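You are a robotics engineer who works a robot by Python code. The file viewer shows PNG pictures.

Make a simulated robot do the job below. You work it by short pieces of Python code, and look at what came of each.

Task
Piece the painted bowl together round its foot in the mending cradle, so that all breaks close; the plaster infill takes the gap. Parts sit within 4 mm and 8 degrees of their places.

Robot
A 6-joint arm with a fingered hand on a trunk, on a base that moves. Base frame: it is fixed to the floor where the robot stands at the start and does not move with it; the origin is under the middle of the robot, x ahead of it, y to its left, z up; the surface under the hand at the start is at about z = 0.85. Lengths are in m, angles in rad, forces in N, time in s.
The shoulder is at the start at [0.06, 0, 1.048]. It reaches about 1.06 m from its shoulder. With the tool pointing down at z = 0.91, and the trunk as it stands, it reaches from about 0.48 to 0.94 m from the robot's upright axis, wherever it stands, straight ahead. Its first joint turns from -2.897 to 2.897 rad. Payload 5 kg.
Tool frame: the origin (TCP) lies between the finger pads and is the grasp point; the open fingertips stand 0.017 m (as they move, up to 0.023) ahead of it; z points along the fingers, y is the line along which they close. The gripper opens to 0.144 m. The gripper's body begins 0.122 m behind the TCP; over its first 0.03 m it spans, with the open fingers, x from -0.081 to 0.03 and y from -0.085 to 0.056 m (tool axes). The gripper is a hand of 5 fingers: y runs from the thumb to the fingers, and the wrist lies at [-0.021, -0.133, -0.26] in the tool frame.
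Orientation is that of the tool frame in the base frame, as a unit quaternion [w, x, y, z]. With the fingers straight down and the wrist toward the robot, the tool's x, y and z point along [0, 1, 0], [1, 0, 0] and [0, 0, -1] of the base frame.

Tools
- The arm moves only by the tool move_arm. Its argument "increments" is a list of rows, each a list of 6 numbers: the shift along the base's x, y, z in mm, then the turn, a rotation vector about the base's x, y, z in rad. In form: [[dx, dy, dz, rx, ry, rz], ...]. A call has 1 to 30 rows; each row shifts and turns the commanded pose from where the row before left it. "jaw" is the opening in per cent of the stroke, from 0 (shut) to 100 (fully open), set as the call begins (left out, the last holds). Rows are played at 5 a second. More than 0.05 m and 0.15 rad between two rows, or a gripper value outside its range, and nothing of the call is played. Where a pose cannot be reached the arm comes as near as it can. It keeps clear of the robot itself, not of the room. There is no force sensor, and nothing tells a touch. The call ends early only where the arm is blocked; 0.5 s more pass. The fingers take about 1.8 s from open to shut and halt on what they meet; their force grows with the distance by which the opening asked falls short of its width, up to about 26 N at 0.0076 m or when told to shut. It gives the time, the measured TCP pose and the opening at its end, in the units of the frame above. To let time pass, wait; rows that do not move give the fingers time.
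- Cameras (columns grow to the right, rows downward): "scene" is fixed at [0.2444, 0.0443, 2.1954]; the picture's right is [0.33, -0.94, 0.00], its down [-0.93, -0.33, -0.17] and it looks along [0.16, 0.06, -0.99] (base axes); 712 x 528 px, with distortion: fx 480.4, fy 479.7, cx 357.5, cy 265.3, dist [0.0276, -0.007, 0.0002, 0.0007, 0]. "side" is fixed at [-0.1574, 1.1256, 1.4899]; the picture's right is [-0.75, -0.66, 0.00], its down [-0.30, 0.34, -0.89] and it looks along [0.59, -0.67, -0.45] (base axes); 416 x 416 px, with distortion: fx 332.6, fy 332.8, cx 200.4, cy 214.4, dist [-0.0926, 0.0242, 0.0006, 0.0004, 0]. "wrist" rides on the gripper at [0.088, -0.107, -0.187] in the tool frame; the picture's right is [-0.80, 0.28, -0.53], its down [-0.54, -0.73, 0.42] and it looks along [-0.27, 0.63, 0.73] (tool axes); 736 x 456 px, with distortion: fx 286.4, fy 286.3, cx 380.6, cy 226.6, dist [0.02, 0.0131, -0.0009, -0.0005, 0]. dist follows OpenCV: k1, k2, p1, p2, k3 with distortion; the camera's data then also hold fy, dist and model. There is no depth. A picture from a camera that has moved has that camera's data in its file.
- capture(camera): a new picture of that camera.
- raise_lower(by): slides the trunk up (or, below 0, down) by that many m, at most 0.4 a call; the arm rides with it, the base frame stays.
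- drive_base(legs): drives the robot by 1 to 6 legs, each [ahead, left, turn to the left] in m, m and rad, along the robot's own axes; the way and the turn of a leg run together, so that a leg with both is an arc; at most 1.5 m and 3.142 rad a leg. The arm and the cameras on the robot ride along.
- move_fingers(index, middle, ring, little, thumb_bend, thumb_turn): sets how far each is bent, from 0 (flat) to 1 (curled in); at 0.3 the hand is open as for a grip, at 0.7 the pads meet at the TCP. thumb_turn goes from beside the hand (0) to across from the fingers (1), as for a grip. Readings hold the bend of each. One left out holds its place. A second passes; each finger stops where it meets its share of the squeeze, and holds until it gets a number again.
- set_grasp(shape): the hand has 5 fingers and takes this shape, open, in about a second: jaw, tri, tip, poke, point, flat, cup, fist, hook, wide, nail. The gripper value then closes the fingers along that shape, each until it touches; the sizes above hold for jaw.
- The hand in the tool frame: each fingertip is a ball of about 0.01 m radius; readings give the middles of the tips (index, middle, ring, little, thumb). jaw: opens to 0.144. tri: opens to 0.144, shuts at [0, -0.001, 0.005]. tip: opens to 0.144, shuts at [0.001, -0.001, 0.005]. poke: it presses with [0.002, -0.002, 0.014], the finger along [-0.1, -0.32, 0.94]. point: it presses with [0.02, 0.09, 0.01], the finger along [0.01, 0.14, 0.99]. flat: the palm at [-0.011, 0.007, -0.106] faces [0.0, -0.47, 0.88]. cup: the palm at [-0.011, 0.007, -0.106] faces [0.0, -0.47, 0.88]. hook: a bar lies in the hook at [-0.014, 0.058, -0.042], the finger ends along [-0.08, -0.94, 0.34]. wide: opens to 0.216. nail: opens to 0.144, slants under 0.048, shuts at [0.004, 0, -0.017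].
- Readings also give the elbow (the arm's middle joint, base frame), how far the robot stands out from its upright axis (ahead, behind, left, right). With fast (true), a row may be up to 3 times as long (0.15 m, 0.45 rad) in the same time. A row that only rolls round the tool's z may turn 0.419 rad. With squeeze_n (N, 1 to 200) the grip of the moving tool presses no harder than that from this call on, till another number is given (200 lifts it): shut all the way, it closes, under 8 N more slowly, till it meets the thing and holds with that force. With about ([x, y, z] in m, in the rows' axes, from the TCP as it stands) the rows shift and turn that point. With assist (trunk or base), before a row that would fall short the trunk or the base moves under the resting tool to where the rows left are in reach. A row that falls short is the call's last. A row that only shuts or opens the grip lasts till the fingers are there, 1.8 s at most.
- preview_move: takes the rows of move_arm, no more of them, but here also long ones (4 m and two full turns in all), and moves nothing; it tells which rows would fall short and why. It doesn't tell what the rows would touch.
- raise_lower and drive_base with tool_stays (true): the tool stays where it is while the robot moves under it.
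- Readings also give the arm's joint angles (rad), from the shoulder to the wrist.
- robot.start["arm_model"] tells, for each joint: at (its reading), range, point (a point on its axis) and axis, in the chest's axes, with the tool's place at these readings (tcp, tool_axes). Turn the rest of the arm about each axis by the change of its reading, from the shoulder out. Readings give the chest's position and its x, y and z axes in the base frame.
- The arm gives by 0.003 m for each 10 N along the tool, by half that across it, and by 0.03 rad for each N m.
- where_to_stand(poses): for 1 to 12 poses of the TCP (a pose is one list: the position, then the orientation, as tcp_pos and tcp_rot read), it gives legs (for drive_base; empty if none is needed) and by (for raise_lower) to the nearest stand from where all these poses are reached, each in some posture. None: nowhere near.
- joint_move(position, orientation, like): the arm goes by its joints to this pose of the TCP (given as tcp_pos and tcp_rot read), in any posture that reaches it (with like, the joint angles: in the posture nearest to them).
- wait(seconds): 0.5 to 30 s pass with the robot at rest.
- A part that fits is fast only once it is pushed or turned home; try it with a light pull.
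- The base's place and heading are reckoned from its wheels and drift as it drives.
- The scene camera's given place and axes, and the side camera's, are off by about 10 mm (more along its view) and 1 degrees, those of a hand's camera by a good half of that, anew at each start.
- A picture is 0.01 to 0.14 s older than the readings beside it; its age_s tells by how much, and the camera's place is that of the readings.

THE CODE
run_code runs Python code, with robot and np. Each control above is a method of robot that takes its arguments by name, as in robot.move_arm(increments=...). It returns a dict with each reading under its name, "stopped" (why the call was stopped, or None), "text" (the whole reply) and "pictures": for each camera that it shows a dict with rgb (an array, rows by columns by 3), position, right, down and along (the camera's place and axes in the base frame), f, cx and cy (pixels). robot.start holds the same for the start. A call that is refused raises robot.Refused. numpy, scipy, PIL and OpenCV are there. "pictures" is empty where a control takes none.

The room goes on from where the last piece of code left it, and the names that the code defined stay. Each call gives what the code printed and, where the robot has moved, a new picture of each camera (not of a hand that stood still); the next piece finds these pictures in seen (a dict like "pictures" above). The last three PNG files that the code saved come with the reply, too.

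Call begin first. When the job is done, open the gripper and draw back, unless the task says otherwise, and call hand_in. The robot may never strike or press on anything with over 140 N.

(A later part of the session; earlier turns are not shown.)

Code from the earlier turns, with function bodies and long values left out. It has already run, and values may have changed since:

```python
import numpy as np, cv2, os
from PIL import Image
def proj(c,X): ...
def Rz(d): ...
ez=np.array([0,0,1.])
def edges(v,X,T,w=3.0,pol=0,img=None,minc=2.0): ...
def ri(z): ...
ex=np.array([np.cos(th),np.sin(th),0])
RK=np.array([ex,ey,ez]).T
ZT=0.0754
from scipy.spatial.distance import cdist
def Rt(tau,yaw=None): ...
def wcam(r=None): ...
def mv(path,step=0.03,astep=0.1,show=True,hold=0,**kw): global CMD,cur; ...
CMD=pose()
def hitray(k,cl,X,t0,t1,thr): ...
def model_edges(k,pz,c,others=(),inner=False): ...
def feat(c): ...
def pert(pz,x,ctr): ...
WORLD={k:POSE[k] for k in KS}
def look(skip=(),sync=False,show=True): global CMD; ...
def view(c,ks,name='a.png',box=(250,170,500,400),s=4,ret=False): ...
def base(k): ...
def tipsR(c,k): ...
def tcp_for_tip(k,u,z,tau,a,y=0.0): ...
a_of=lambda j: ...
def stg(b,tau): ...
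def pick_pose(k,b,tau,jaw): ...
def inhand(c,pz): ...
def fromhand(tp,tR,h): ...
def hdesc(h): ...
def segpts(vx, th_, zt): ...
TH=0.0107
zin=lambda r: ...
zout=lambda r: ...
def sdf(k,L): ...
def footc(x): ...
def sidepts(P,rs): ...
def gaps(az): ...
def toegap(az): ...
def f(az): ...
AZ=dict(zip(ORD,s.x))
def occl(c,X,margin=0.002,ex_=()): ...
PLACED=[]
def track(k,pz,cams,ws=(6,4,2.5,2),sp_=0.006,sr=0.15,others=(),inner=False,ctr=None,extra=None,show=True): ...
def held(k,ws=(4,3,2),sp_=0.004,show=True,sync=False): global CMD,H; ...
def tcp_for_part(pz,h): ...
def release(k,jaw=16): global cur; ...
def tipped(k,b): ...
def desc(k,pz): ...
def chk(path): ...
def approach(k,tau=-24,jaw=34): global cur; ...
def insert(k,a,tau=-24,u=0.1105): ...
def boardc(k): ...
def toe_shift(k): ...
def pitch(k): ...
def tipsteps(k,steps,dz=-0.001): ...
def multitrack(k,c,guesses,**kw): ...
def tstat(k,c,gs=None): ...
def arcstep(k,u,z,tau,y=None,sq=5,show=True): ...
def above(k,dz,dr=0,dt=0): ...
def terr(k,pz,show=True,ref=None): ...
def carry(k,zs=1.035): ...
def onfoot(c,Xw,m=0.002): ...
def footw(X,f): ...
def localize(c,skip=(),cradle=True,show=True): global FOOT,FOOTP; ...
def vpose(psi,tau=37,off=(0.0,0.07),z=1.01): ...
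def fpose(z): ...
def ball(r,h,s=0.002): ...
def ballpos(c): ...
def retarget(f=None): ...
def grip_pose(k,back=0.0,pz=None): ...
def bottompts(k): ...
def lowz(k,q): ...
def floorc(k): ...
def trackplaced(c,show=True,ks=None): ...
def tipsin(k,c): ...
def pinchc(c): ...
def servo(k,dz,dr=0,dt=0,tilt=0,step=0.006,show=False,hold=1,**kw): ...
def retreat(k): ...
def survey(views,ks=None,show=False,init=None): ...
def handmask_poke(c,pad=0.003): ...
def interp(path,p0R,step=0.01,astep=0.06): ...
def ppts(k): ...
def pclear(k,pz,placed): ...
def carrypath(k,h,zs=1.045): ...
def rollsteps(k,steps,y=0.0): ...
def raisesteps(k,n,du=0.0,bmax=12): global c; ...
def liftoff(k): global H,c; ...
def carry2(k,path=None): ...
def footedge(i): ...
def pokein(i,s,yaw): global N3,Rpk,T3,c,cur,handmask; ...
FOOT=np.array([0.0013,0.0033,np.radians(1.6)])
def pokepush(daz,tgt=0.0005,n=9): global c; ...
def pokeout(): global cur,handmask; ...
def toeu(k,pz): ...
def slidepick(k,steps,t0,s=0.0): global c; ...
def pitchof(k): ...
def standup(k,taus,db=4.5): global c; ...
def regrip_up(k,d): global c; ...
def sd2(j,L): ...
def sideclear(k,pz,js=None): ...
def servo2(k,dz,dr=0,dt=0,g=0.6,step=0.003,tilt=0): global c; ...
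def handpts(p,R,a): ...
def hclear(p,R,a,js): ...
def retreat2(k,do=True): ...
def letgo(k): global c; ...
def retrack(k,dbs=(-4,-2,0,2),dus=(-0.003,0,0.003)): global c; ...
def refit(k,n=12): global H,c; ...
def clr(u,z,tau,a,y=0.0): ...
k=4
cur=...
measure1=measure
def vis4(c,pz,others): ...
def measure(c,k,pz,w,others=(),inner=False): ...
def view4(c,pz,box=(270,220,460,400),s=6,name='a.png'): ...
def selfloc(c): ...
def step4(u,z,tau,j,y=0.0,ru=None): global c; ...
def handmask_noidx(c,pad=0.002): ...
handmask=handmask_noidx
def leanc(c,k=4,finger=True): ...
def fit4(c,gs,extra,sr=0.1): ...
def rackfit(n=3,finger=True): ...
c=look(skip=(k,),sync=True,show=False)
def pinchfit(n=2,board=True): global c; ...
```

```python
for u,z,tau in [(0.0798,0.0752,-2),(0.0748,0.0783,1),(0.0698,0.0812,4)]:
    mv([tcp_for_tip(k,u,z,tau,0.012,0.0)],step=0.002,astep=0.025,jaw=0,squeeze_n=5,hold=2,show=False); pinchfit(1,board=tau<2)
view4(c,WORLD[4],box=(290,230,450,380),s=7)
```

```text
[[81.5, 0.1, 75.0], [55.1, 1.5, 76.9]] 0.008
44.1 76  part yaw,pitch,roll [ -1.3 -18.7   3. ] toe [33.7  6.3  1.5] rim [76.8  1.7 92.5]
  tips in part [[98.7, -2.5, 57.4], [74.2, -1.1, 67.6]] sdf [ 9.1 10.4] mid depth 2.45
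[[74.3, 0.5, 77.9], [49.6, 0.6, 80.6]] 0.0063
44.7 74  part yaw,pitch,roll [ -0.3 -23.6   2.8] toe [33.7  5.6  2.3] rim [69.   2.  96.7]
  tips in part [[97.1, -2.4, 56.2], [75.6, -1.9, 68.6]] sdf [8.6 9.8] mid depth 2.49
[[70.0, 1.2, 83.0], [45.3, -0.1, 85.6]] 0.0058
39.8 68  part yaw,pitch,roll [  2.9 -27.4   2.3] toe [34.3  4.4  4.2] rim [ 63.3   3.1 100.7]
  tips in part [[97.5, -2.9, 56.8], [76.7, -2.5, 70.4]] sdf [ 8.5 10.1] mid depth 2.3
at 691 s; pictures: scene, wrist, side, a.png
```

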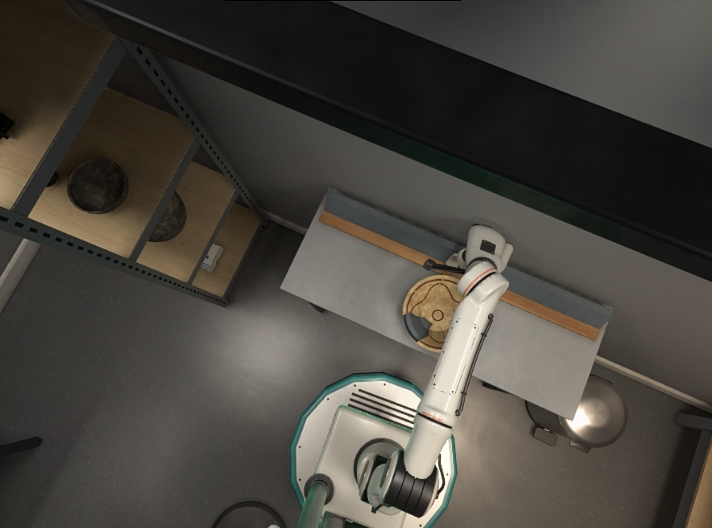

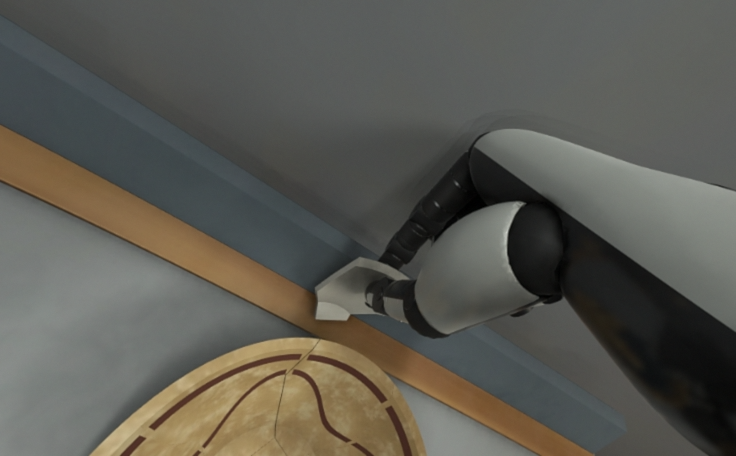

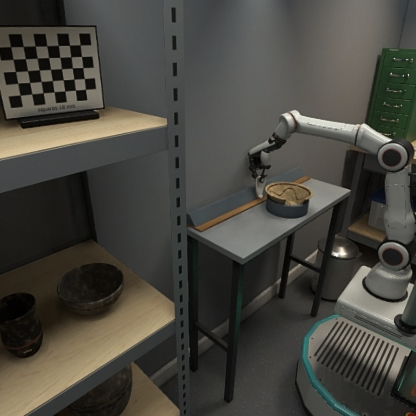

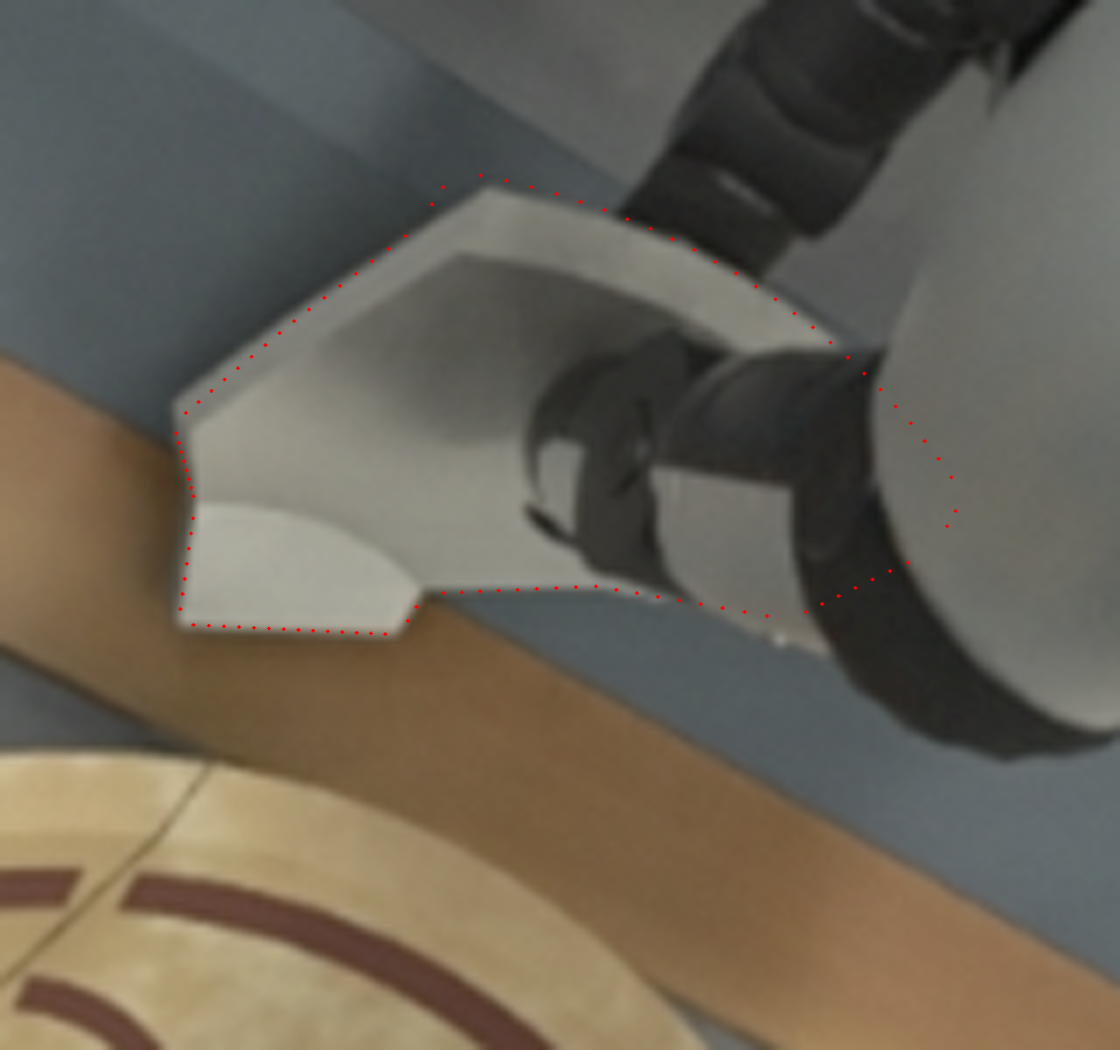

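```python
H=inhand(c,WORLD[4])
mv([(CMD[0]+ez*0.006-ex*0.001,CMD[1])],step=0.002,jaw=0,squeeze_n=5,hold=1,show=False)
mv([CMD],jaw=0,squeeze_n=9,hold=4,show=False)
mv([(CMD[0]+ez*0.015-ex*0.002,CMD[1])],step=0.004,hold=1,show=False)
def arcpts(r,z,step=0.002):
    t=np.arange(-0.8,0.8,step/r); X=np.c_[r*np.cos(t),r*np.sin(t),z+0*t]; ok=sd2(4,X)<-0.002
    return X[ok],np.c_[-np.sin(t),np.cos(t),0*t][ok]
CR=[arcpts(ri(ZT),ZT),arcpts(ri(TH),TH)]
def edges4(c,pz,others=()):
    cl=(c['position']-pz[0])@pz[1]; out=model_edges(4,pz,c,others,inner=True)
    for X,T in CR:
        ok=~hitray(4,cl,X,-0.09,-0.003,-0.0002); out.append((X[ok],T[ok],'c'))
    return out
def measure(c,k,pz,w,others=(),inner=False):
    if k!=4: return measure1(c,k,pz,w,others,inner)
    if 'B' not in c: c['B']=c['rgb'][...,2].astype(np.float32)
    D=[]
    for X,T,ty in edges4(c,pz,[o for o in others if o[0]!=4]):
        if len(X)==0: continue
        Xw=X@pz[1].T+pz[0]; Tw=T@pz[1].T
        if ty=='o': p,n,ok=edges(c,Xw,Tw,w,OP4,img=c['B'],minc=7)
        else: p,n,ok=edges(c,Xw,Tw,min(w,2),0,img=c['B'],minc=4)
        if ok.any(): D.append((X[ok],p[ok],n[ok],0.9 if ty=='o' else 0.6))
    return D
OP4=1
def view4(c,pz,box=(290,230,450,380),s=7,name='a.png'):
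    im=view(c,[],box=box,s=s,ret=True)
    for X,T,ty in edges4(c,pz):
        for a in (proj(c,X@pz[1].T+pz[0])-box[:2]+0.5)*s-0.5: cv2.circle(im,(int(a[0]*16),int(a[1]*16)),22,(255,0,0) if ty=='o' else (0,120,255),-1,cv2.LINE_AA,4)
    Image.fromarray(im).save(name)
def refit4(n=14,sg=1.0,show=4):
    global H,c
    c=wcam(); c['hm']=handmask(c); WORLD[4]=fromhand(c['tp'],c['tR'],H); localize(c,skip=(4,))
    g0=fromhand(c['tp'],c['tR'],H); rs=np.random.RandomState(1); res=[]
    for i in range(n):
        g=pert(g0,np.r_[rs.randn(3)*0.001,rs.randn(3)*0.04]*sg,np.array([0.086,0,0.0615])) if i else g0
        q=track(4,g,[c],ws=(3,2,1.5,1.5),sp_=0.004,extra=pinchc(c),show=False)
        D=measure(c,4,q,2); r=np.concatenate([((proj(c,X@q[1].T+q[0])-p)*n_).sum(1) for X,p,n_,wt in D])
        res.append((np.exp(-(r/0.3)**2/2).sum(),len(r),q))
    res.sort(key=lambda t:-t[0])
    for s,n_,q in res[:show]: print(round(s,1),n_,end=''); hdesc(inhand(c,q))
    WORLD[4]=res[0][2]; H=inhand(c,WORLD[4])
refit4(); desc(4,WORLD[4])
view4(c,WORLD[4])
```

```text
79.1 127  in hand: TCP in part [89.6 -1.3 66.9] rot vs nominal (tool axes) [ 5.5  4.6 -5.9]
79.0 127  in hand: TCP in part [89.6 -1.3 66.9] rot vs nominal (tool axes) [ 5.5  4.6 -5.9]
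79.0 127  in hand: TCP in part [89.6 -1.3 66.9] rot vs nominal (tool axes) [ 5.5  4.6 -5.9]
78.9 127  in hand: TCP in part [89.6 -1.3 66.9] rot vs nominal (tool axes) [ 5.5  4.6 -5.9]
  part yaw,pitch,roll [  2.9 -27.4   6. ] toe [30.9  5.3 26.1] rim [ 60.5  -0.6 122.3]
at 694 s; pictures: scene, wrist, side, a.png
```

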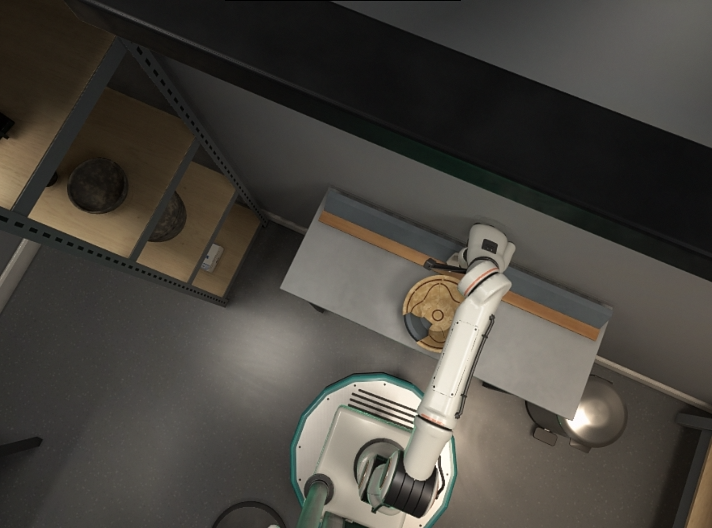

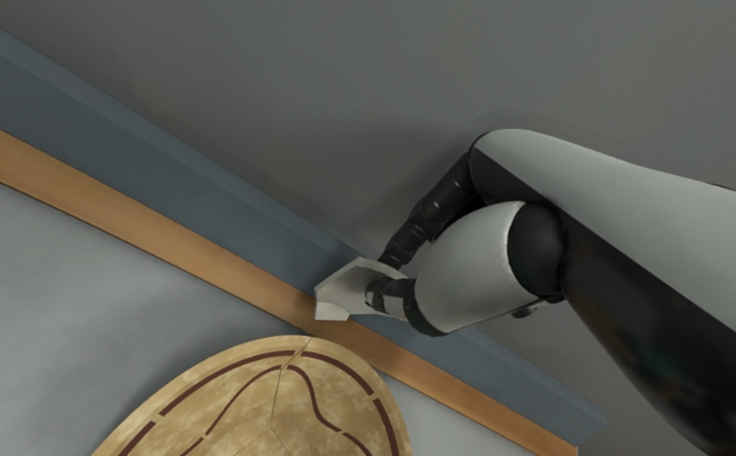

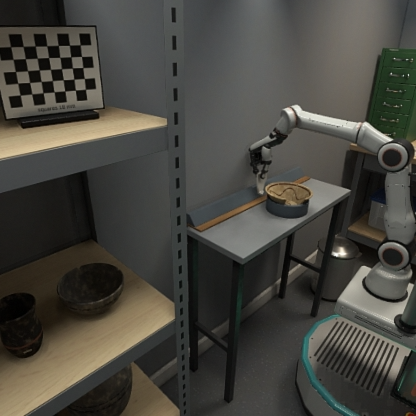

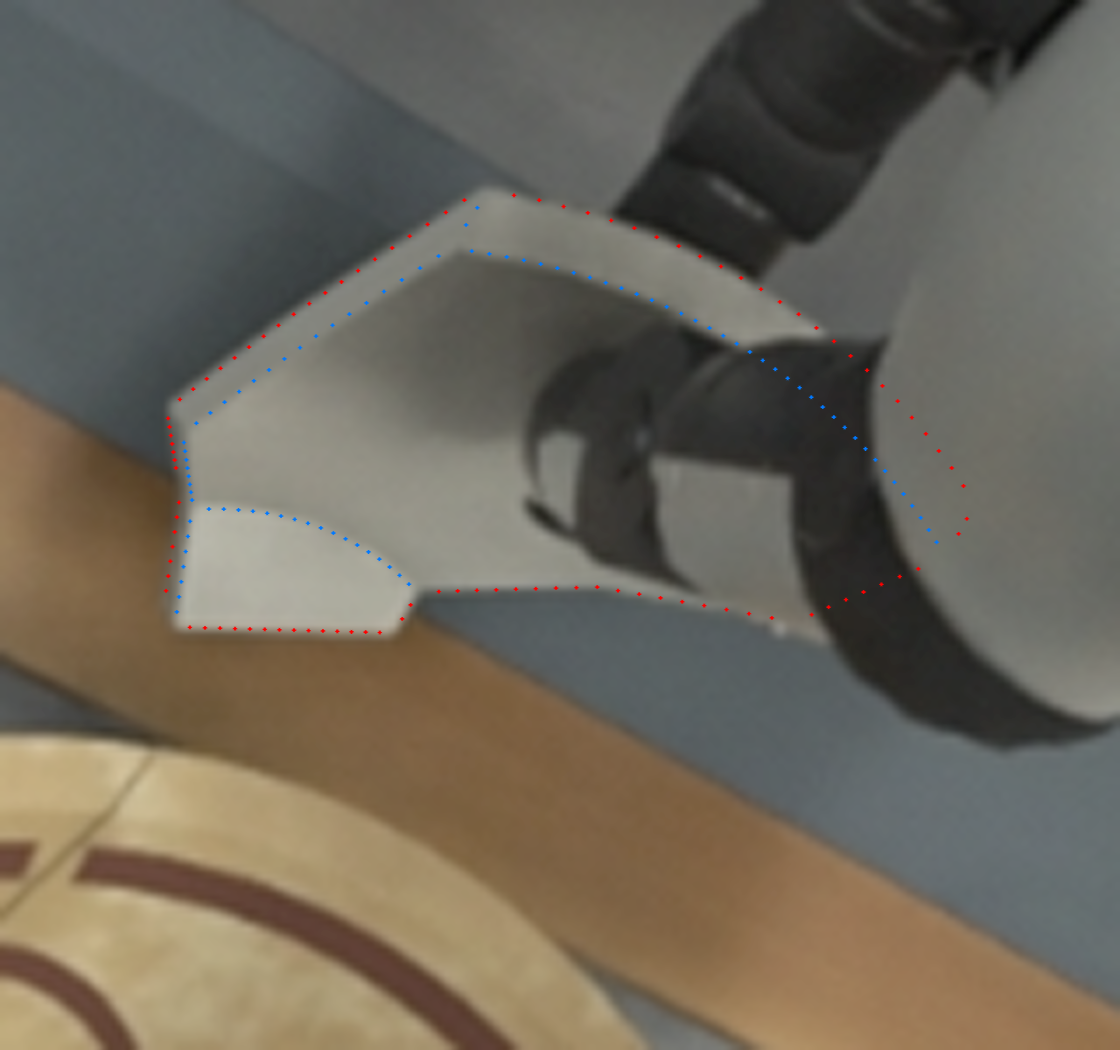

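```python
_e4=edges4
def edges4(c,pz,others=()):
    out=_e4(c,pz,others); I=[X for X,T,ty in out if ty=='i']
    if not I: return out
    Ip=proj(c,np.vstack(I)@pz[1].T+pz[0]); res=[]
    for X,T,ty in out:
        if ty=='o' and len(X):
            r=np.hypot(X[:,0],X[:,1]); bottom=X[:,2]<zin(r)-0.002
            ok=~(bottom&(cdist(proj(c,X@pz[1].T+pz[0]),Ip).min(1)<2.6)); X,T=X[ok],T[ok]
        if len(X): res.append((X,T,ty))
    return res
c=held(4,sync=True)
p0=(base(4)+RK@[0.052,0,0.19],Rt(5))
print([hclear(p,R,0.013,PLACED) for p,R in interp([p0],CMD,0.03)],min(pclear(4,fromhand(p,R,H),PLACED) for p,R in interp([p0],CMD)))
mv([p0],step=0.01,hold=1,show=False)
cur=robot.raise_lower(by=0.18,tool_stays=True); print(cur['stopped'],cur['trunk travel left (down, up)'])
USEPL=True
c=held(4,sync=True)
path=carrypath(4,H,zs=1.05); path[0]=(base(4)+RK@[0.03,0,0.195],Rt(10)); path[1]=(base(4)+RK@[-0.005,0,0.198],Rt(20))
print(min(hclear(p,R,0.013,PLACED)[1] for p,R in interp(path,CMD)))
c=carry2(4,path)
print(cur['joint angles'])
if c: view4(c,WORLD[4],box=(250,210,480,420),s=5)
```

```text
track 4 n 123 med px 0.20 moved [-0.  0. -0.] [0. 0. 0.] sd [0.16 0.19 0.45] [0.23 0.14 0.26]
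  in hand: TCP in part [89.6 -1.4 66.9] rot vs nominal (tool axes) [ 5.6  4.6 -6. ]
[(20.0, np.float64(9.8)), (20.0, np.float64(10.4)), (20.0, np.float64(11.0))] 0.017688021063804626
None [-0.417, 0.173]
  loc n 666 med 0.14 corr [-0.6 -0.7  0. ] | tcp-cmd [ 0.6 -0.6 -0. ] [ 0.08 -0.36 -0.07] foot [ 0.2 -0.2] 2.0
  track 4 n 125 med px 0.15 moved [0.6 0.3 0.6] [-0.4 -1.4 -2.8] sd [0.16 0.17 0.45] [0.21 0.13 0.24]
  in hand: TCP in part [89.7 -1.6 66. ] rot vs nominal (tool axes) [ 4.   4.6 -3.2]
15.0
clear 20.0
  in hand: TCP in part [89.6 -0.8 66.8] rot vs nominal (tool axes) [ 4.7  5.  -3.7]
  loc n 1144 med 0.10 corr [ 0.4 -0.4  0. ] | tcp-cmd [1.7 1.8 2.7] [ 0.26 -0.24 -0.49] foot [0.2 0.4] 2.0
  track 4 n 121 med px 0.17 moved [-1.  -0.1 -0.3] [0.4 1.9 1.4] sd [0.24 0.16 0.56] [0.25 0.15 0.3 ]
  in hand: TCP in part [89.6 -1.6 66.5] rot vs nominal (tool axes) [ 2.9  5.  -5.3]
  vs place 4 (rad,tan,up): toe [ 2.  -2.5 56.3] com [ 1.5 -2.4 56.9] rim [ 0.8 -2.5 57.5] rot [ 1.2 -1.   1.1]
[-0.236, -0.183, 0.0, 2.053, -0.3, 1.454, -2.621]
at 711 s; pictures: scene, wrist, side, a.png
```

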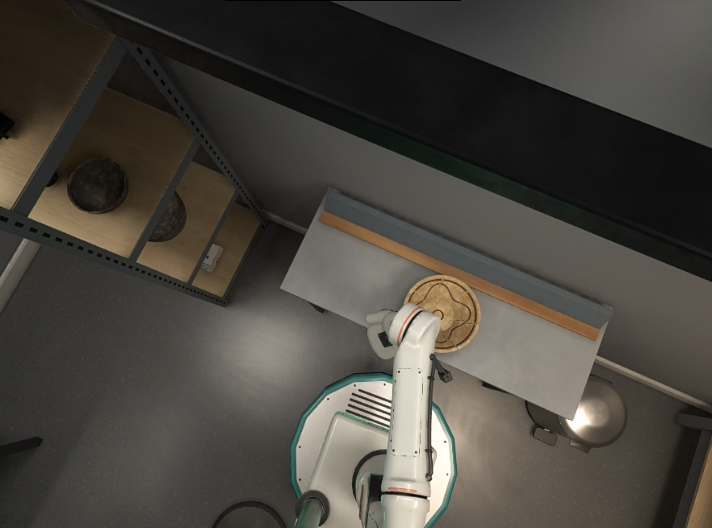

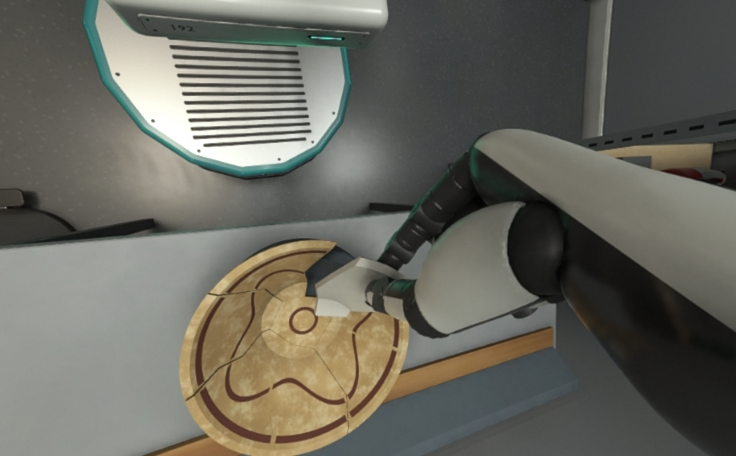

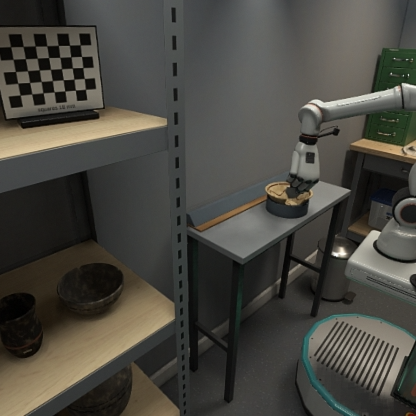

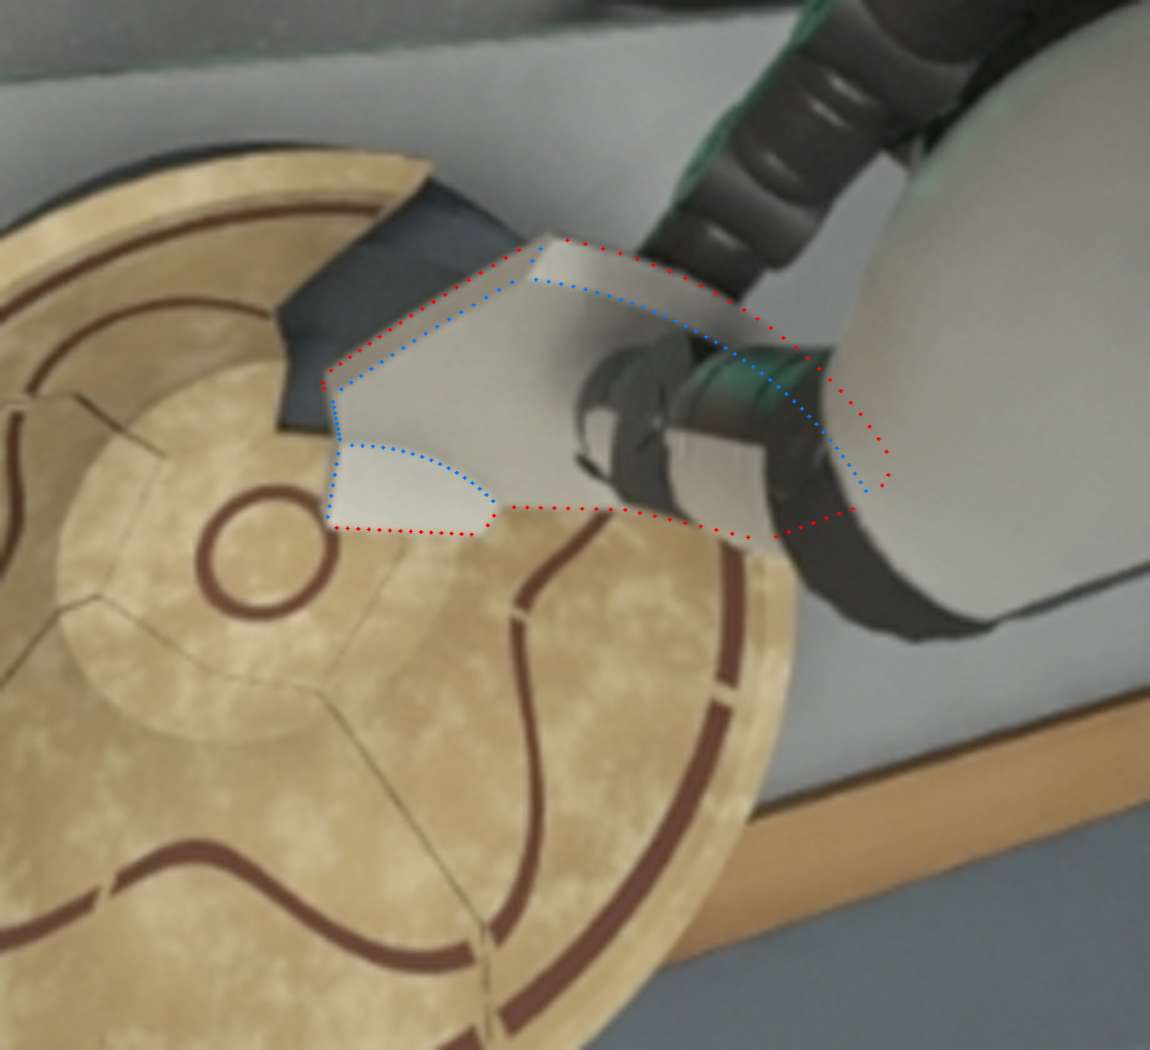

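```python
def pose4(dz,dr,dt,yw):
    p,R=above(4,dz,dr,dt); pv=np.array([0.07,0,0]); R2=R@Rz(yw); return p+R@pv-R2@pv,R2
for dr in (0.0005,0.001,0.0015,0.002):
    best=max(((min(min(v) if isinstance(v,list) else v for v in sideclear(4,pose4(0,dr,dt,yw),[1,6]).values()),dt,yw) for dt in np.arange(-0.001,0.0011,0.0002) for yw in (-0.8,-0.4,0,0.4,0.8,1.2)))
    print(dr,np.round(best,4),sideclear(4,pose4(0,dr,best[1],best[2]),[1,6]))
c=servo(4,0.035,0.0015,0.0)
c=servo2(4,0.020,0.0015,0.0,step=0.005)
refit4(10,0.6); terr(4,WORLD[4])
view4(c,WORLD[4],box=(280,230,440,380),s=7)
```

```text
0.0005 [-0.3  0.   0.4] {1: [-0.2, -0.1, 0.4], 6: [-0.3, 1.2, 0.0], 'f': 0.5}
0.001 [-0.3     0.0004  1.2   ] {1: [0.0, -0.3, -0.1], 6: [-0.3, 1.8, 0.6], 'f': 0.8}
0.0015 [-0.2  0.   0.4] {1: [0.3, -0.1, 0.4], 6: [-0.2, 1.8, 0.2], 'f': 1.4}
0.002 [-0.2  0.   0.4] {1: [0.5, -0.1, 0.3], 6: [-0.2, 2.1, 0.1], 'f': 1.9}
  vs place 4 (rad,tan,up): toe [ 1.1  0.8 34.3] com [ 1.1  0.5 34.4] rim [ 1.1  0.6 34.4] rot [-1.9 -0.1 -1.9]
     low 33.6 foot [0.3 0.5] 1.9   in hand: TCP in part [89.9 -1.6 66.3] rot vs nominal (tool axes) [ 3.   5.  -2.5]
  vs place 4 (rad,tan,up): toe [ 1.7  0.3 19.1] com [ 1.7  0.3 19.1] rim [ 1.7  0.3 19.1] rot [0. 0. 0.]
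     low 19.1 foot [0.4 0.4] 1.8   in hand: TCP in part [89.9 -1.7 66.3] rot vs nominal (tool axes) [ 2.9  5.  -2.4]
     side {1: [0.4, -0.0, 0.5], 6: [0.4, 1.9, 0.4], 'f': 2.0}
  loc n 1018 med 0.11 corr [-1.7 -1.2  1.4] | tcp-cmd [-0. -0.  0.] [ 0. -0. -0.] foot [0.4 0.4] 1.6
85.7 124  in hand: TCP in part [89.9 -1.7 66.3] rot vs nominal (tool axes) [ 2.9  5.  -2.4]
85.6 124  in hand: TCP in part [89.9 -1.7 66.3] rot vs nominal (tool axes) [ 2.9  5.  -2.4]
85.6 124  in hand: TCP in part [89.9 -1.7 66.3] rot vs nominal (tool axes) [ 2.9  5.  -2.4]
85.5 124  in hand: TCP in part [89.9 -1.7 66.3] rot vs nominal (tool axes) [ 2.9  5.  -2.4]
  vs place 4 (rad,tan,up): toe [ 1.7  0.3 19.1] com [ 1.7  0.3 19.1] rim [ 1.7  0.3 19.1] rot [0. 0. 0.]
at 713 s; pictures: scene, wrist, side, a.png
```

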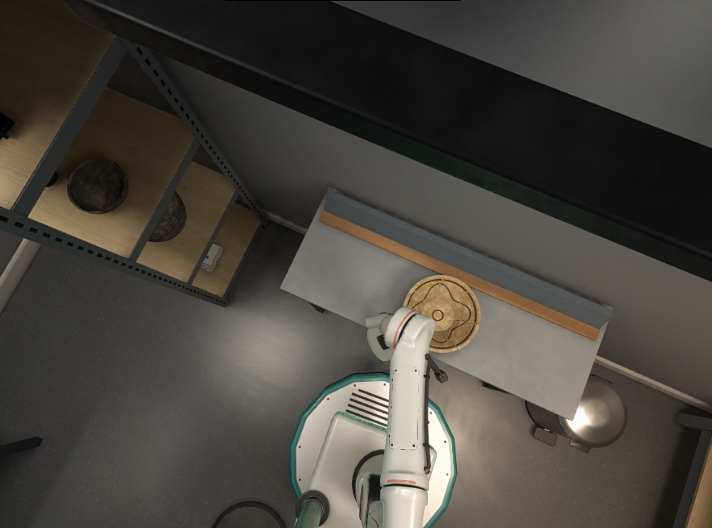

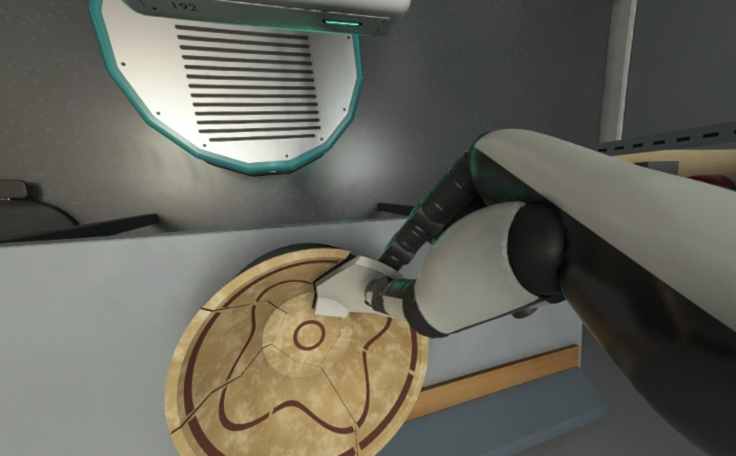

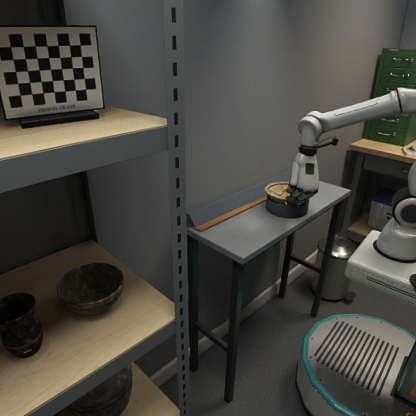

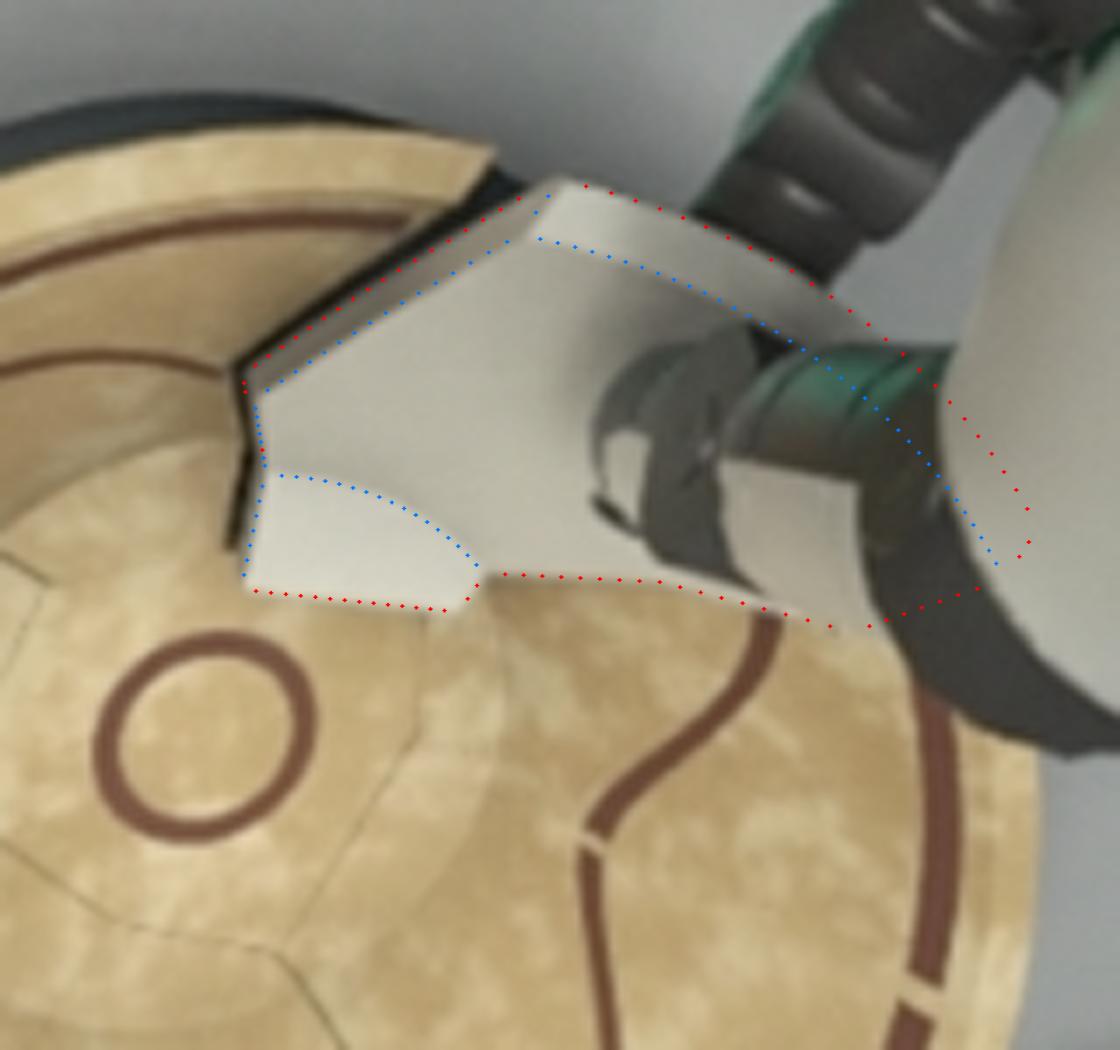

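```python
c=servo2(4,0.0142,0.0015,0.0001,step=0.003,g=0.5)
view4(c,WORLD[4],box=(280,230,440,380),s=7)
Image.fromarray(view(c,[],box=(300,245,400,335),s=11,ret=True)).save('b.png')
```

```text
vs place 4 (rad,tan,up): toe [ 1.2 -0.4 15.2] com [ 1.3 -0.3 15.1] rim [ 1.4 -0.3 15.1] rot [-0.1  0.1  0.1]
     low 15.2 foot [0.3 0.4] 1.5   in hand: TCP in part [89.9 -1.5 66.7] rot vs nominal (tool axes) [ 3.   5.  -2.4]
     side {1: [0.7, 0.6, 1.1], 6: [-0.4, 1.1, -0.4], 'f': 1.4}
at 714 s; pictures: scene, wrist, side, a.png, b.png
```

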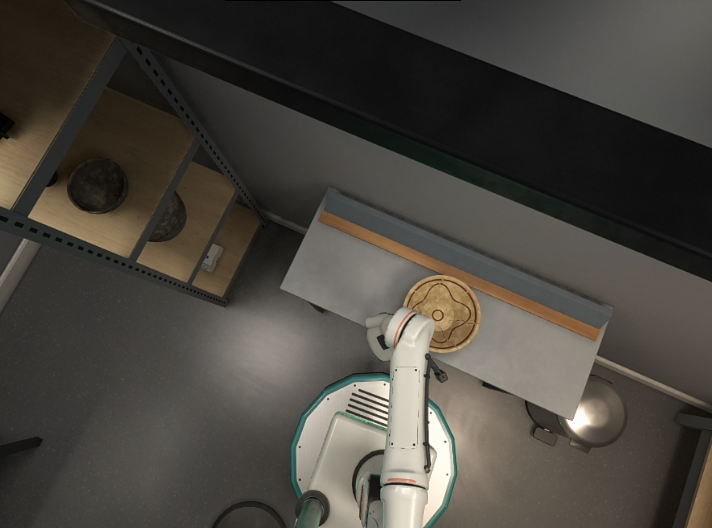

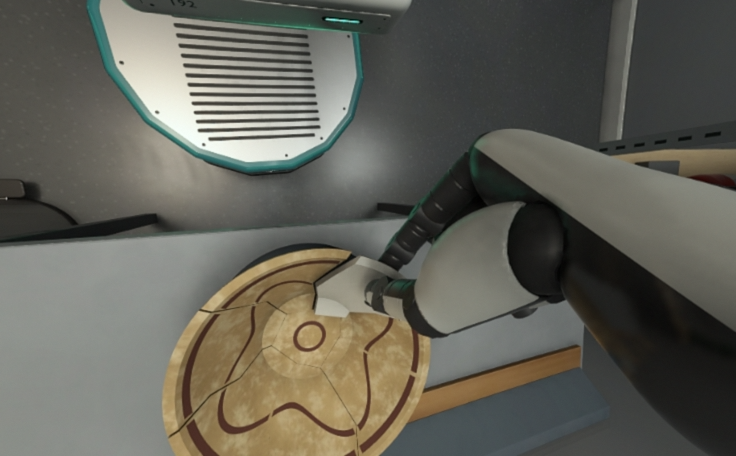

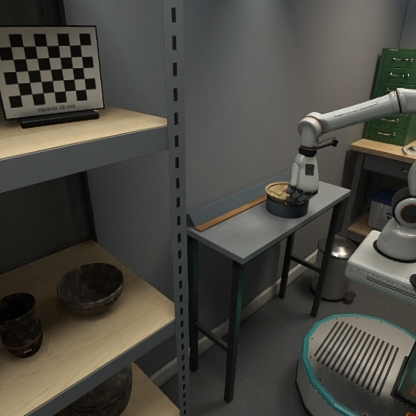

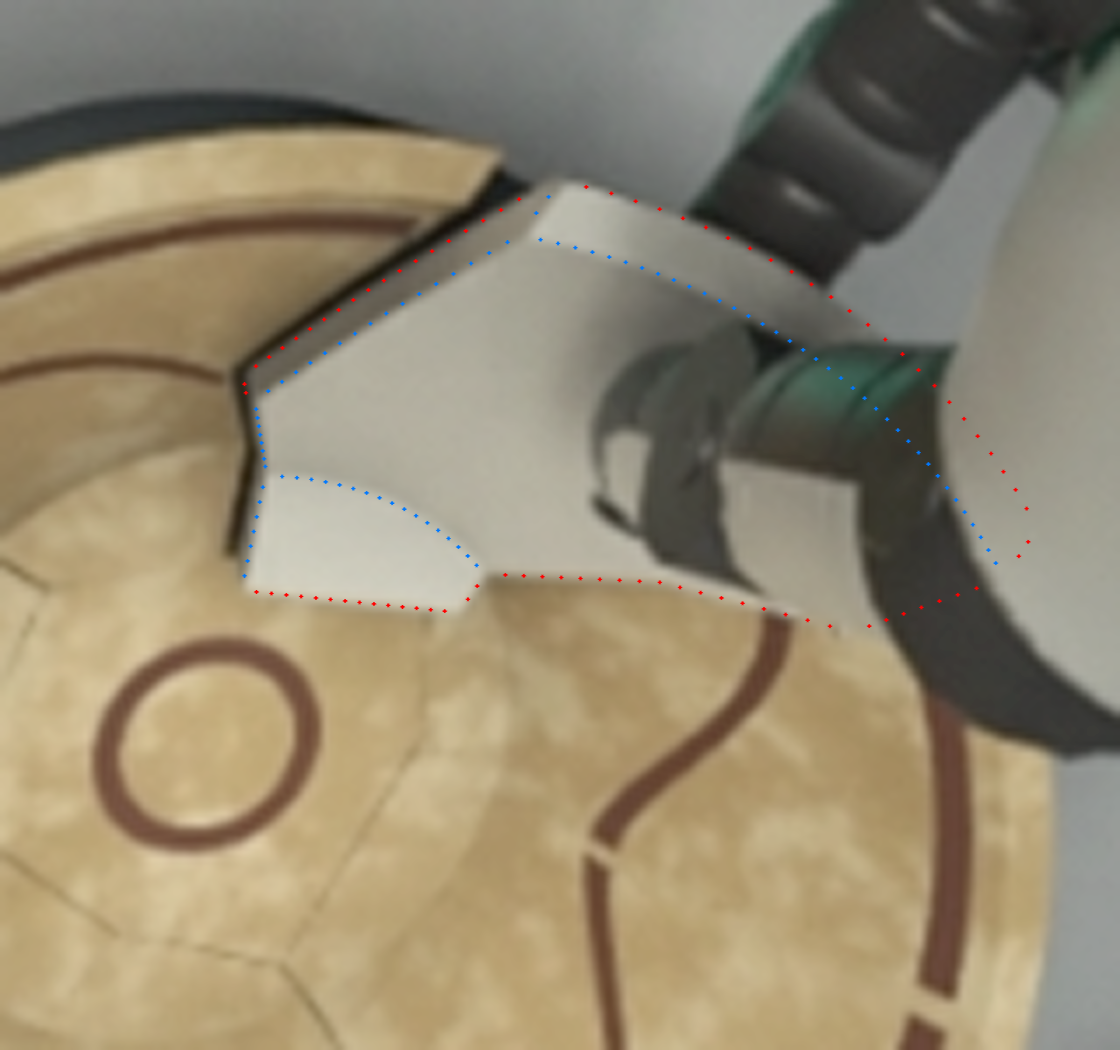

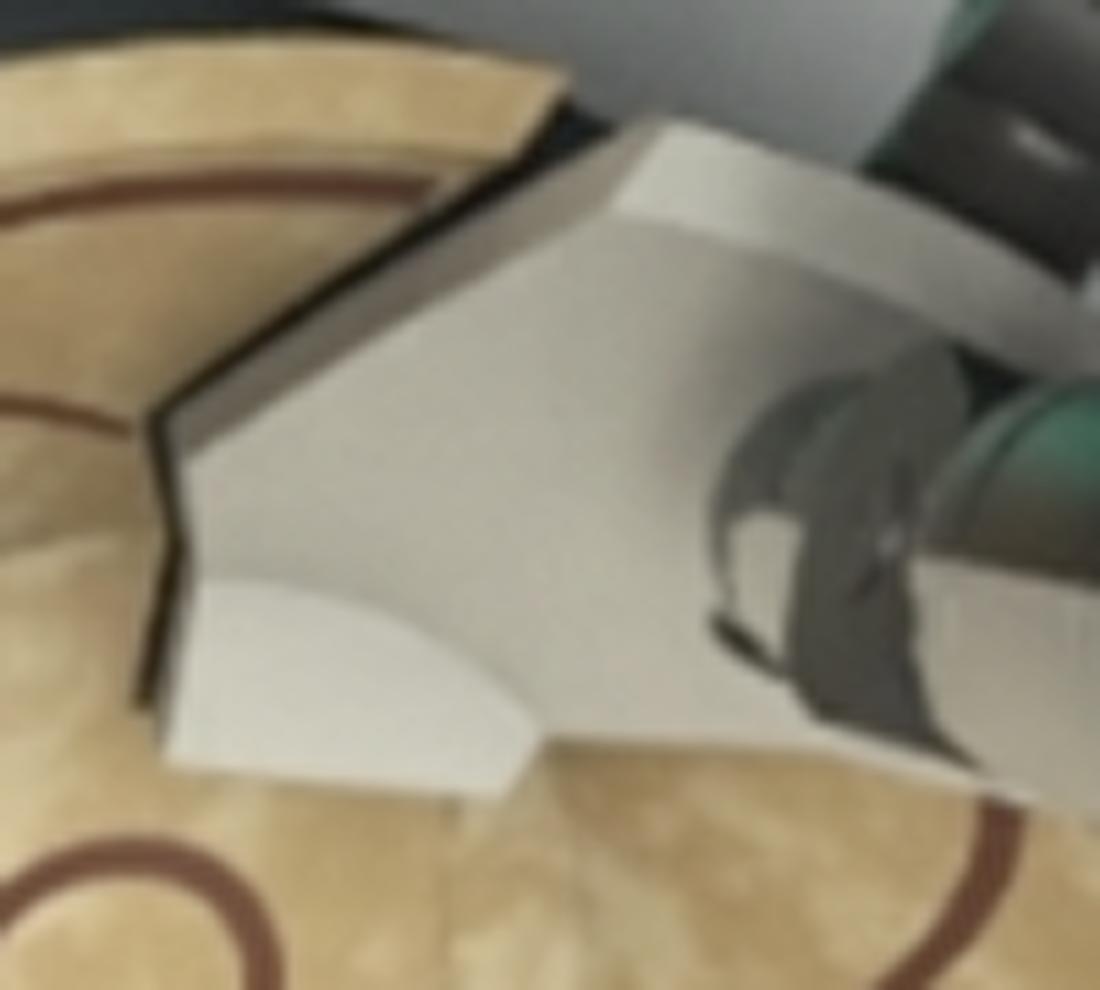

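```python
c=servo2(4,0.011,0.0013,0.0002,step=0.002,g=0.8); trackplaced_=[terr(j,track(j,WORLD[j],[c],ws=(3,2),sp_=0.001,others=[(4,WORLD[4])],show=False,extra=floorc(j))) for j in (1,6)]
Image.fromarray(view(c,[],box=(290,240,420,345),s=9,ret=True)).save('b.png')
```

```text
vs place 4 (rad,tan,up): toe [ 0.6 -0.4 11.2] com [ 0.9 -0.8 10.8] rim [ 1.3 -0.9 10.5] rot [-1.1  0.6 -1.4]
     low 10.6 foot [0.4 0.4] 1.3   in hand: TCP in part [89.9 -0.8 66.9] rot vs nominal (tool axes) [ 3.5  5.  -0.7]
     side {1: [0.5, 0.7, 1.2], 6: [-0.8, 0.3, -0.7], 'f': 0.6}
  vs place 1 (rad,tan,up): toe [-0.9 -1.3  0.3] com [-0.1 -0.1 -0.5] rim [ 0.5  1.  -1.2] rot [-1.   1.2  0.9]
  vs place 6 (rad,tan,up): toe [ 0.1 -0.3  0.1] com [-0.  -0.   0.3] rim [-0.2  0.4  0.4] rot [-1.  -0.2 -0.4]
at 715 s; pictures: scene, wrist, side, b.png
```

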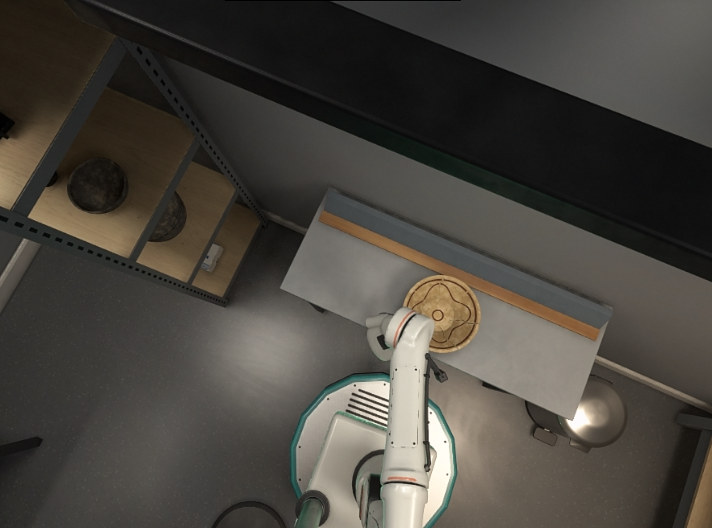

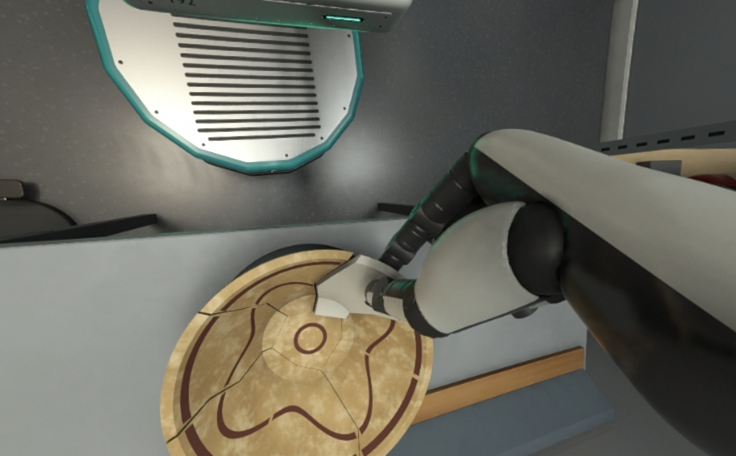

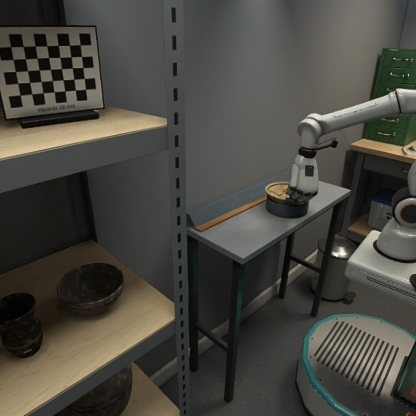

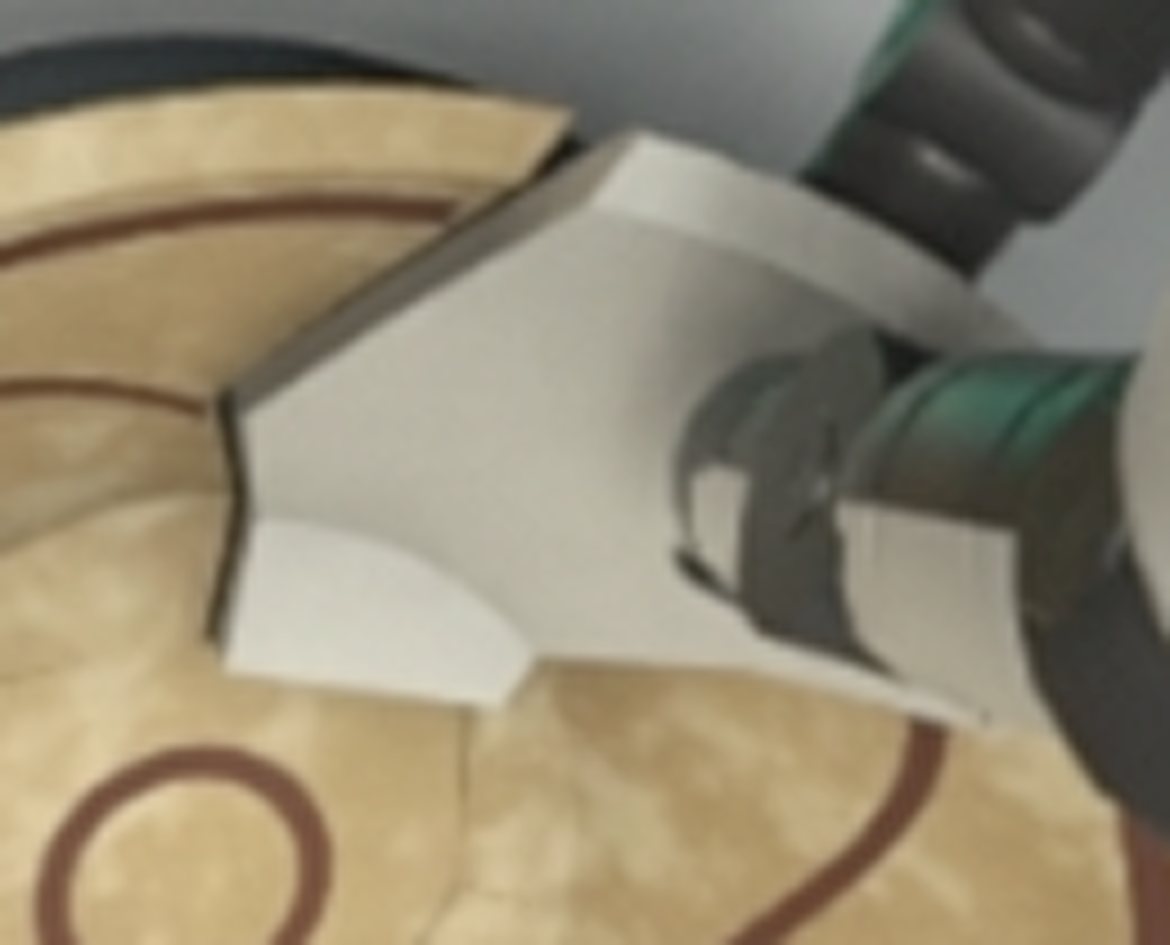

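```python
et=Rz(AZ[4])@[0,1,0]; er=Rz(AZ[4])@[1,0,0]
def rel4(dr,dt,dz):
    global c
    mv([(CMD[0]+er*dr+et*dt+ez*dz,CMD[1])],step=0.002,hold=1,show=False); c=held(4,sync=True,show=False); terr(4,WORLD[4]); hdesc(H); print('  side',sideclear(4,WORLD[4]),'foot',(FOOT[:2]*1000).round(1))
    for j in (1,6): terr(j,track(j,WORLD[j],[c],ws=(3,2),sp_=0.001,others=[(4,WORLD[4])],show=False,extra=floorc(j)))
    Image.fromarray(view(c,[],box=(290,240,420,345),s=9,ret=True)).save('b.png')
rel4(0.0003,0.001,0.0003)
```

```text
vs place 4 (rad,tan,up): toe [ 1.8 -0.8 11.3] com [ 1.8 -0.7 11.2] rim [ 1.9 -0.5 11.1] rot [-0.2  0.2  0. ]
  in hand: TCP in part [89.9 -0.8 66.9] rot vs nominal (tool axes) [ 3.   4.9 -2.4]
  side {1: [1.2, 0.8, 1.2], 6: [-0.7, 1.3, -0.6], 'f': 1.8} foot [0.4 0.4]
  vs place 1 (rad,tan,up): toe [-0.9 -1.4  0.3] com [-0.2 -0.1 -0.5] rim [ 0.5  1.  -1.2] rot [-1.   1.3  1. ]
  vs place 6 (rad,tan,up): toe [ 0.1 -0.3  0. ] com [-0.1 -0.   0.3] rim [-0.2  0.4  0.4] rot [-1.  -0.3 -0.3]
at 716 s; pictures: scene, wrist, side, b.png
```

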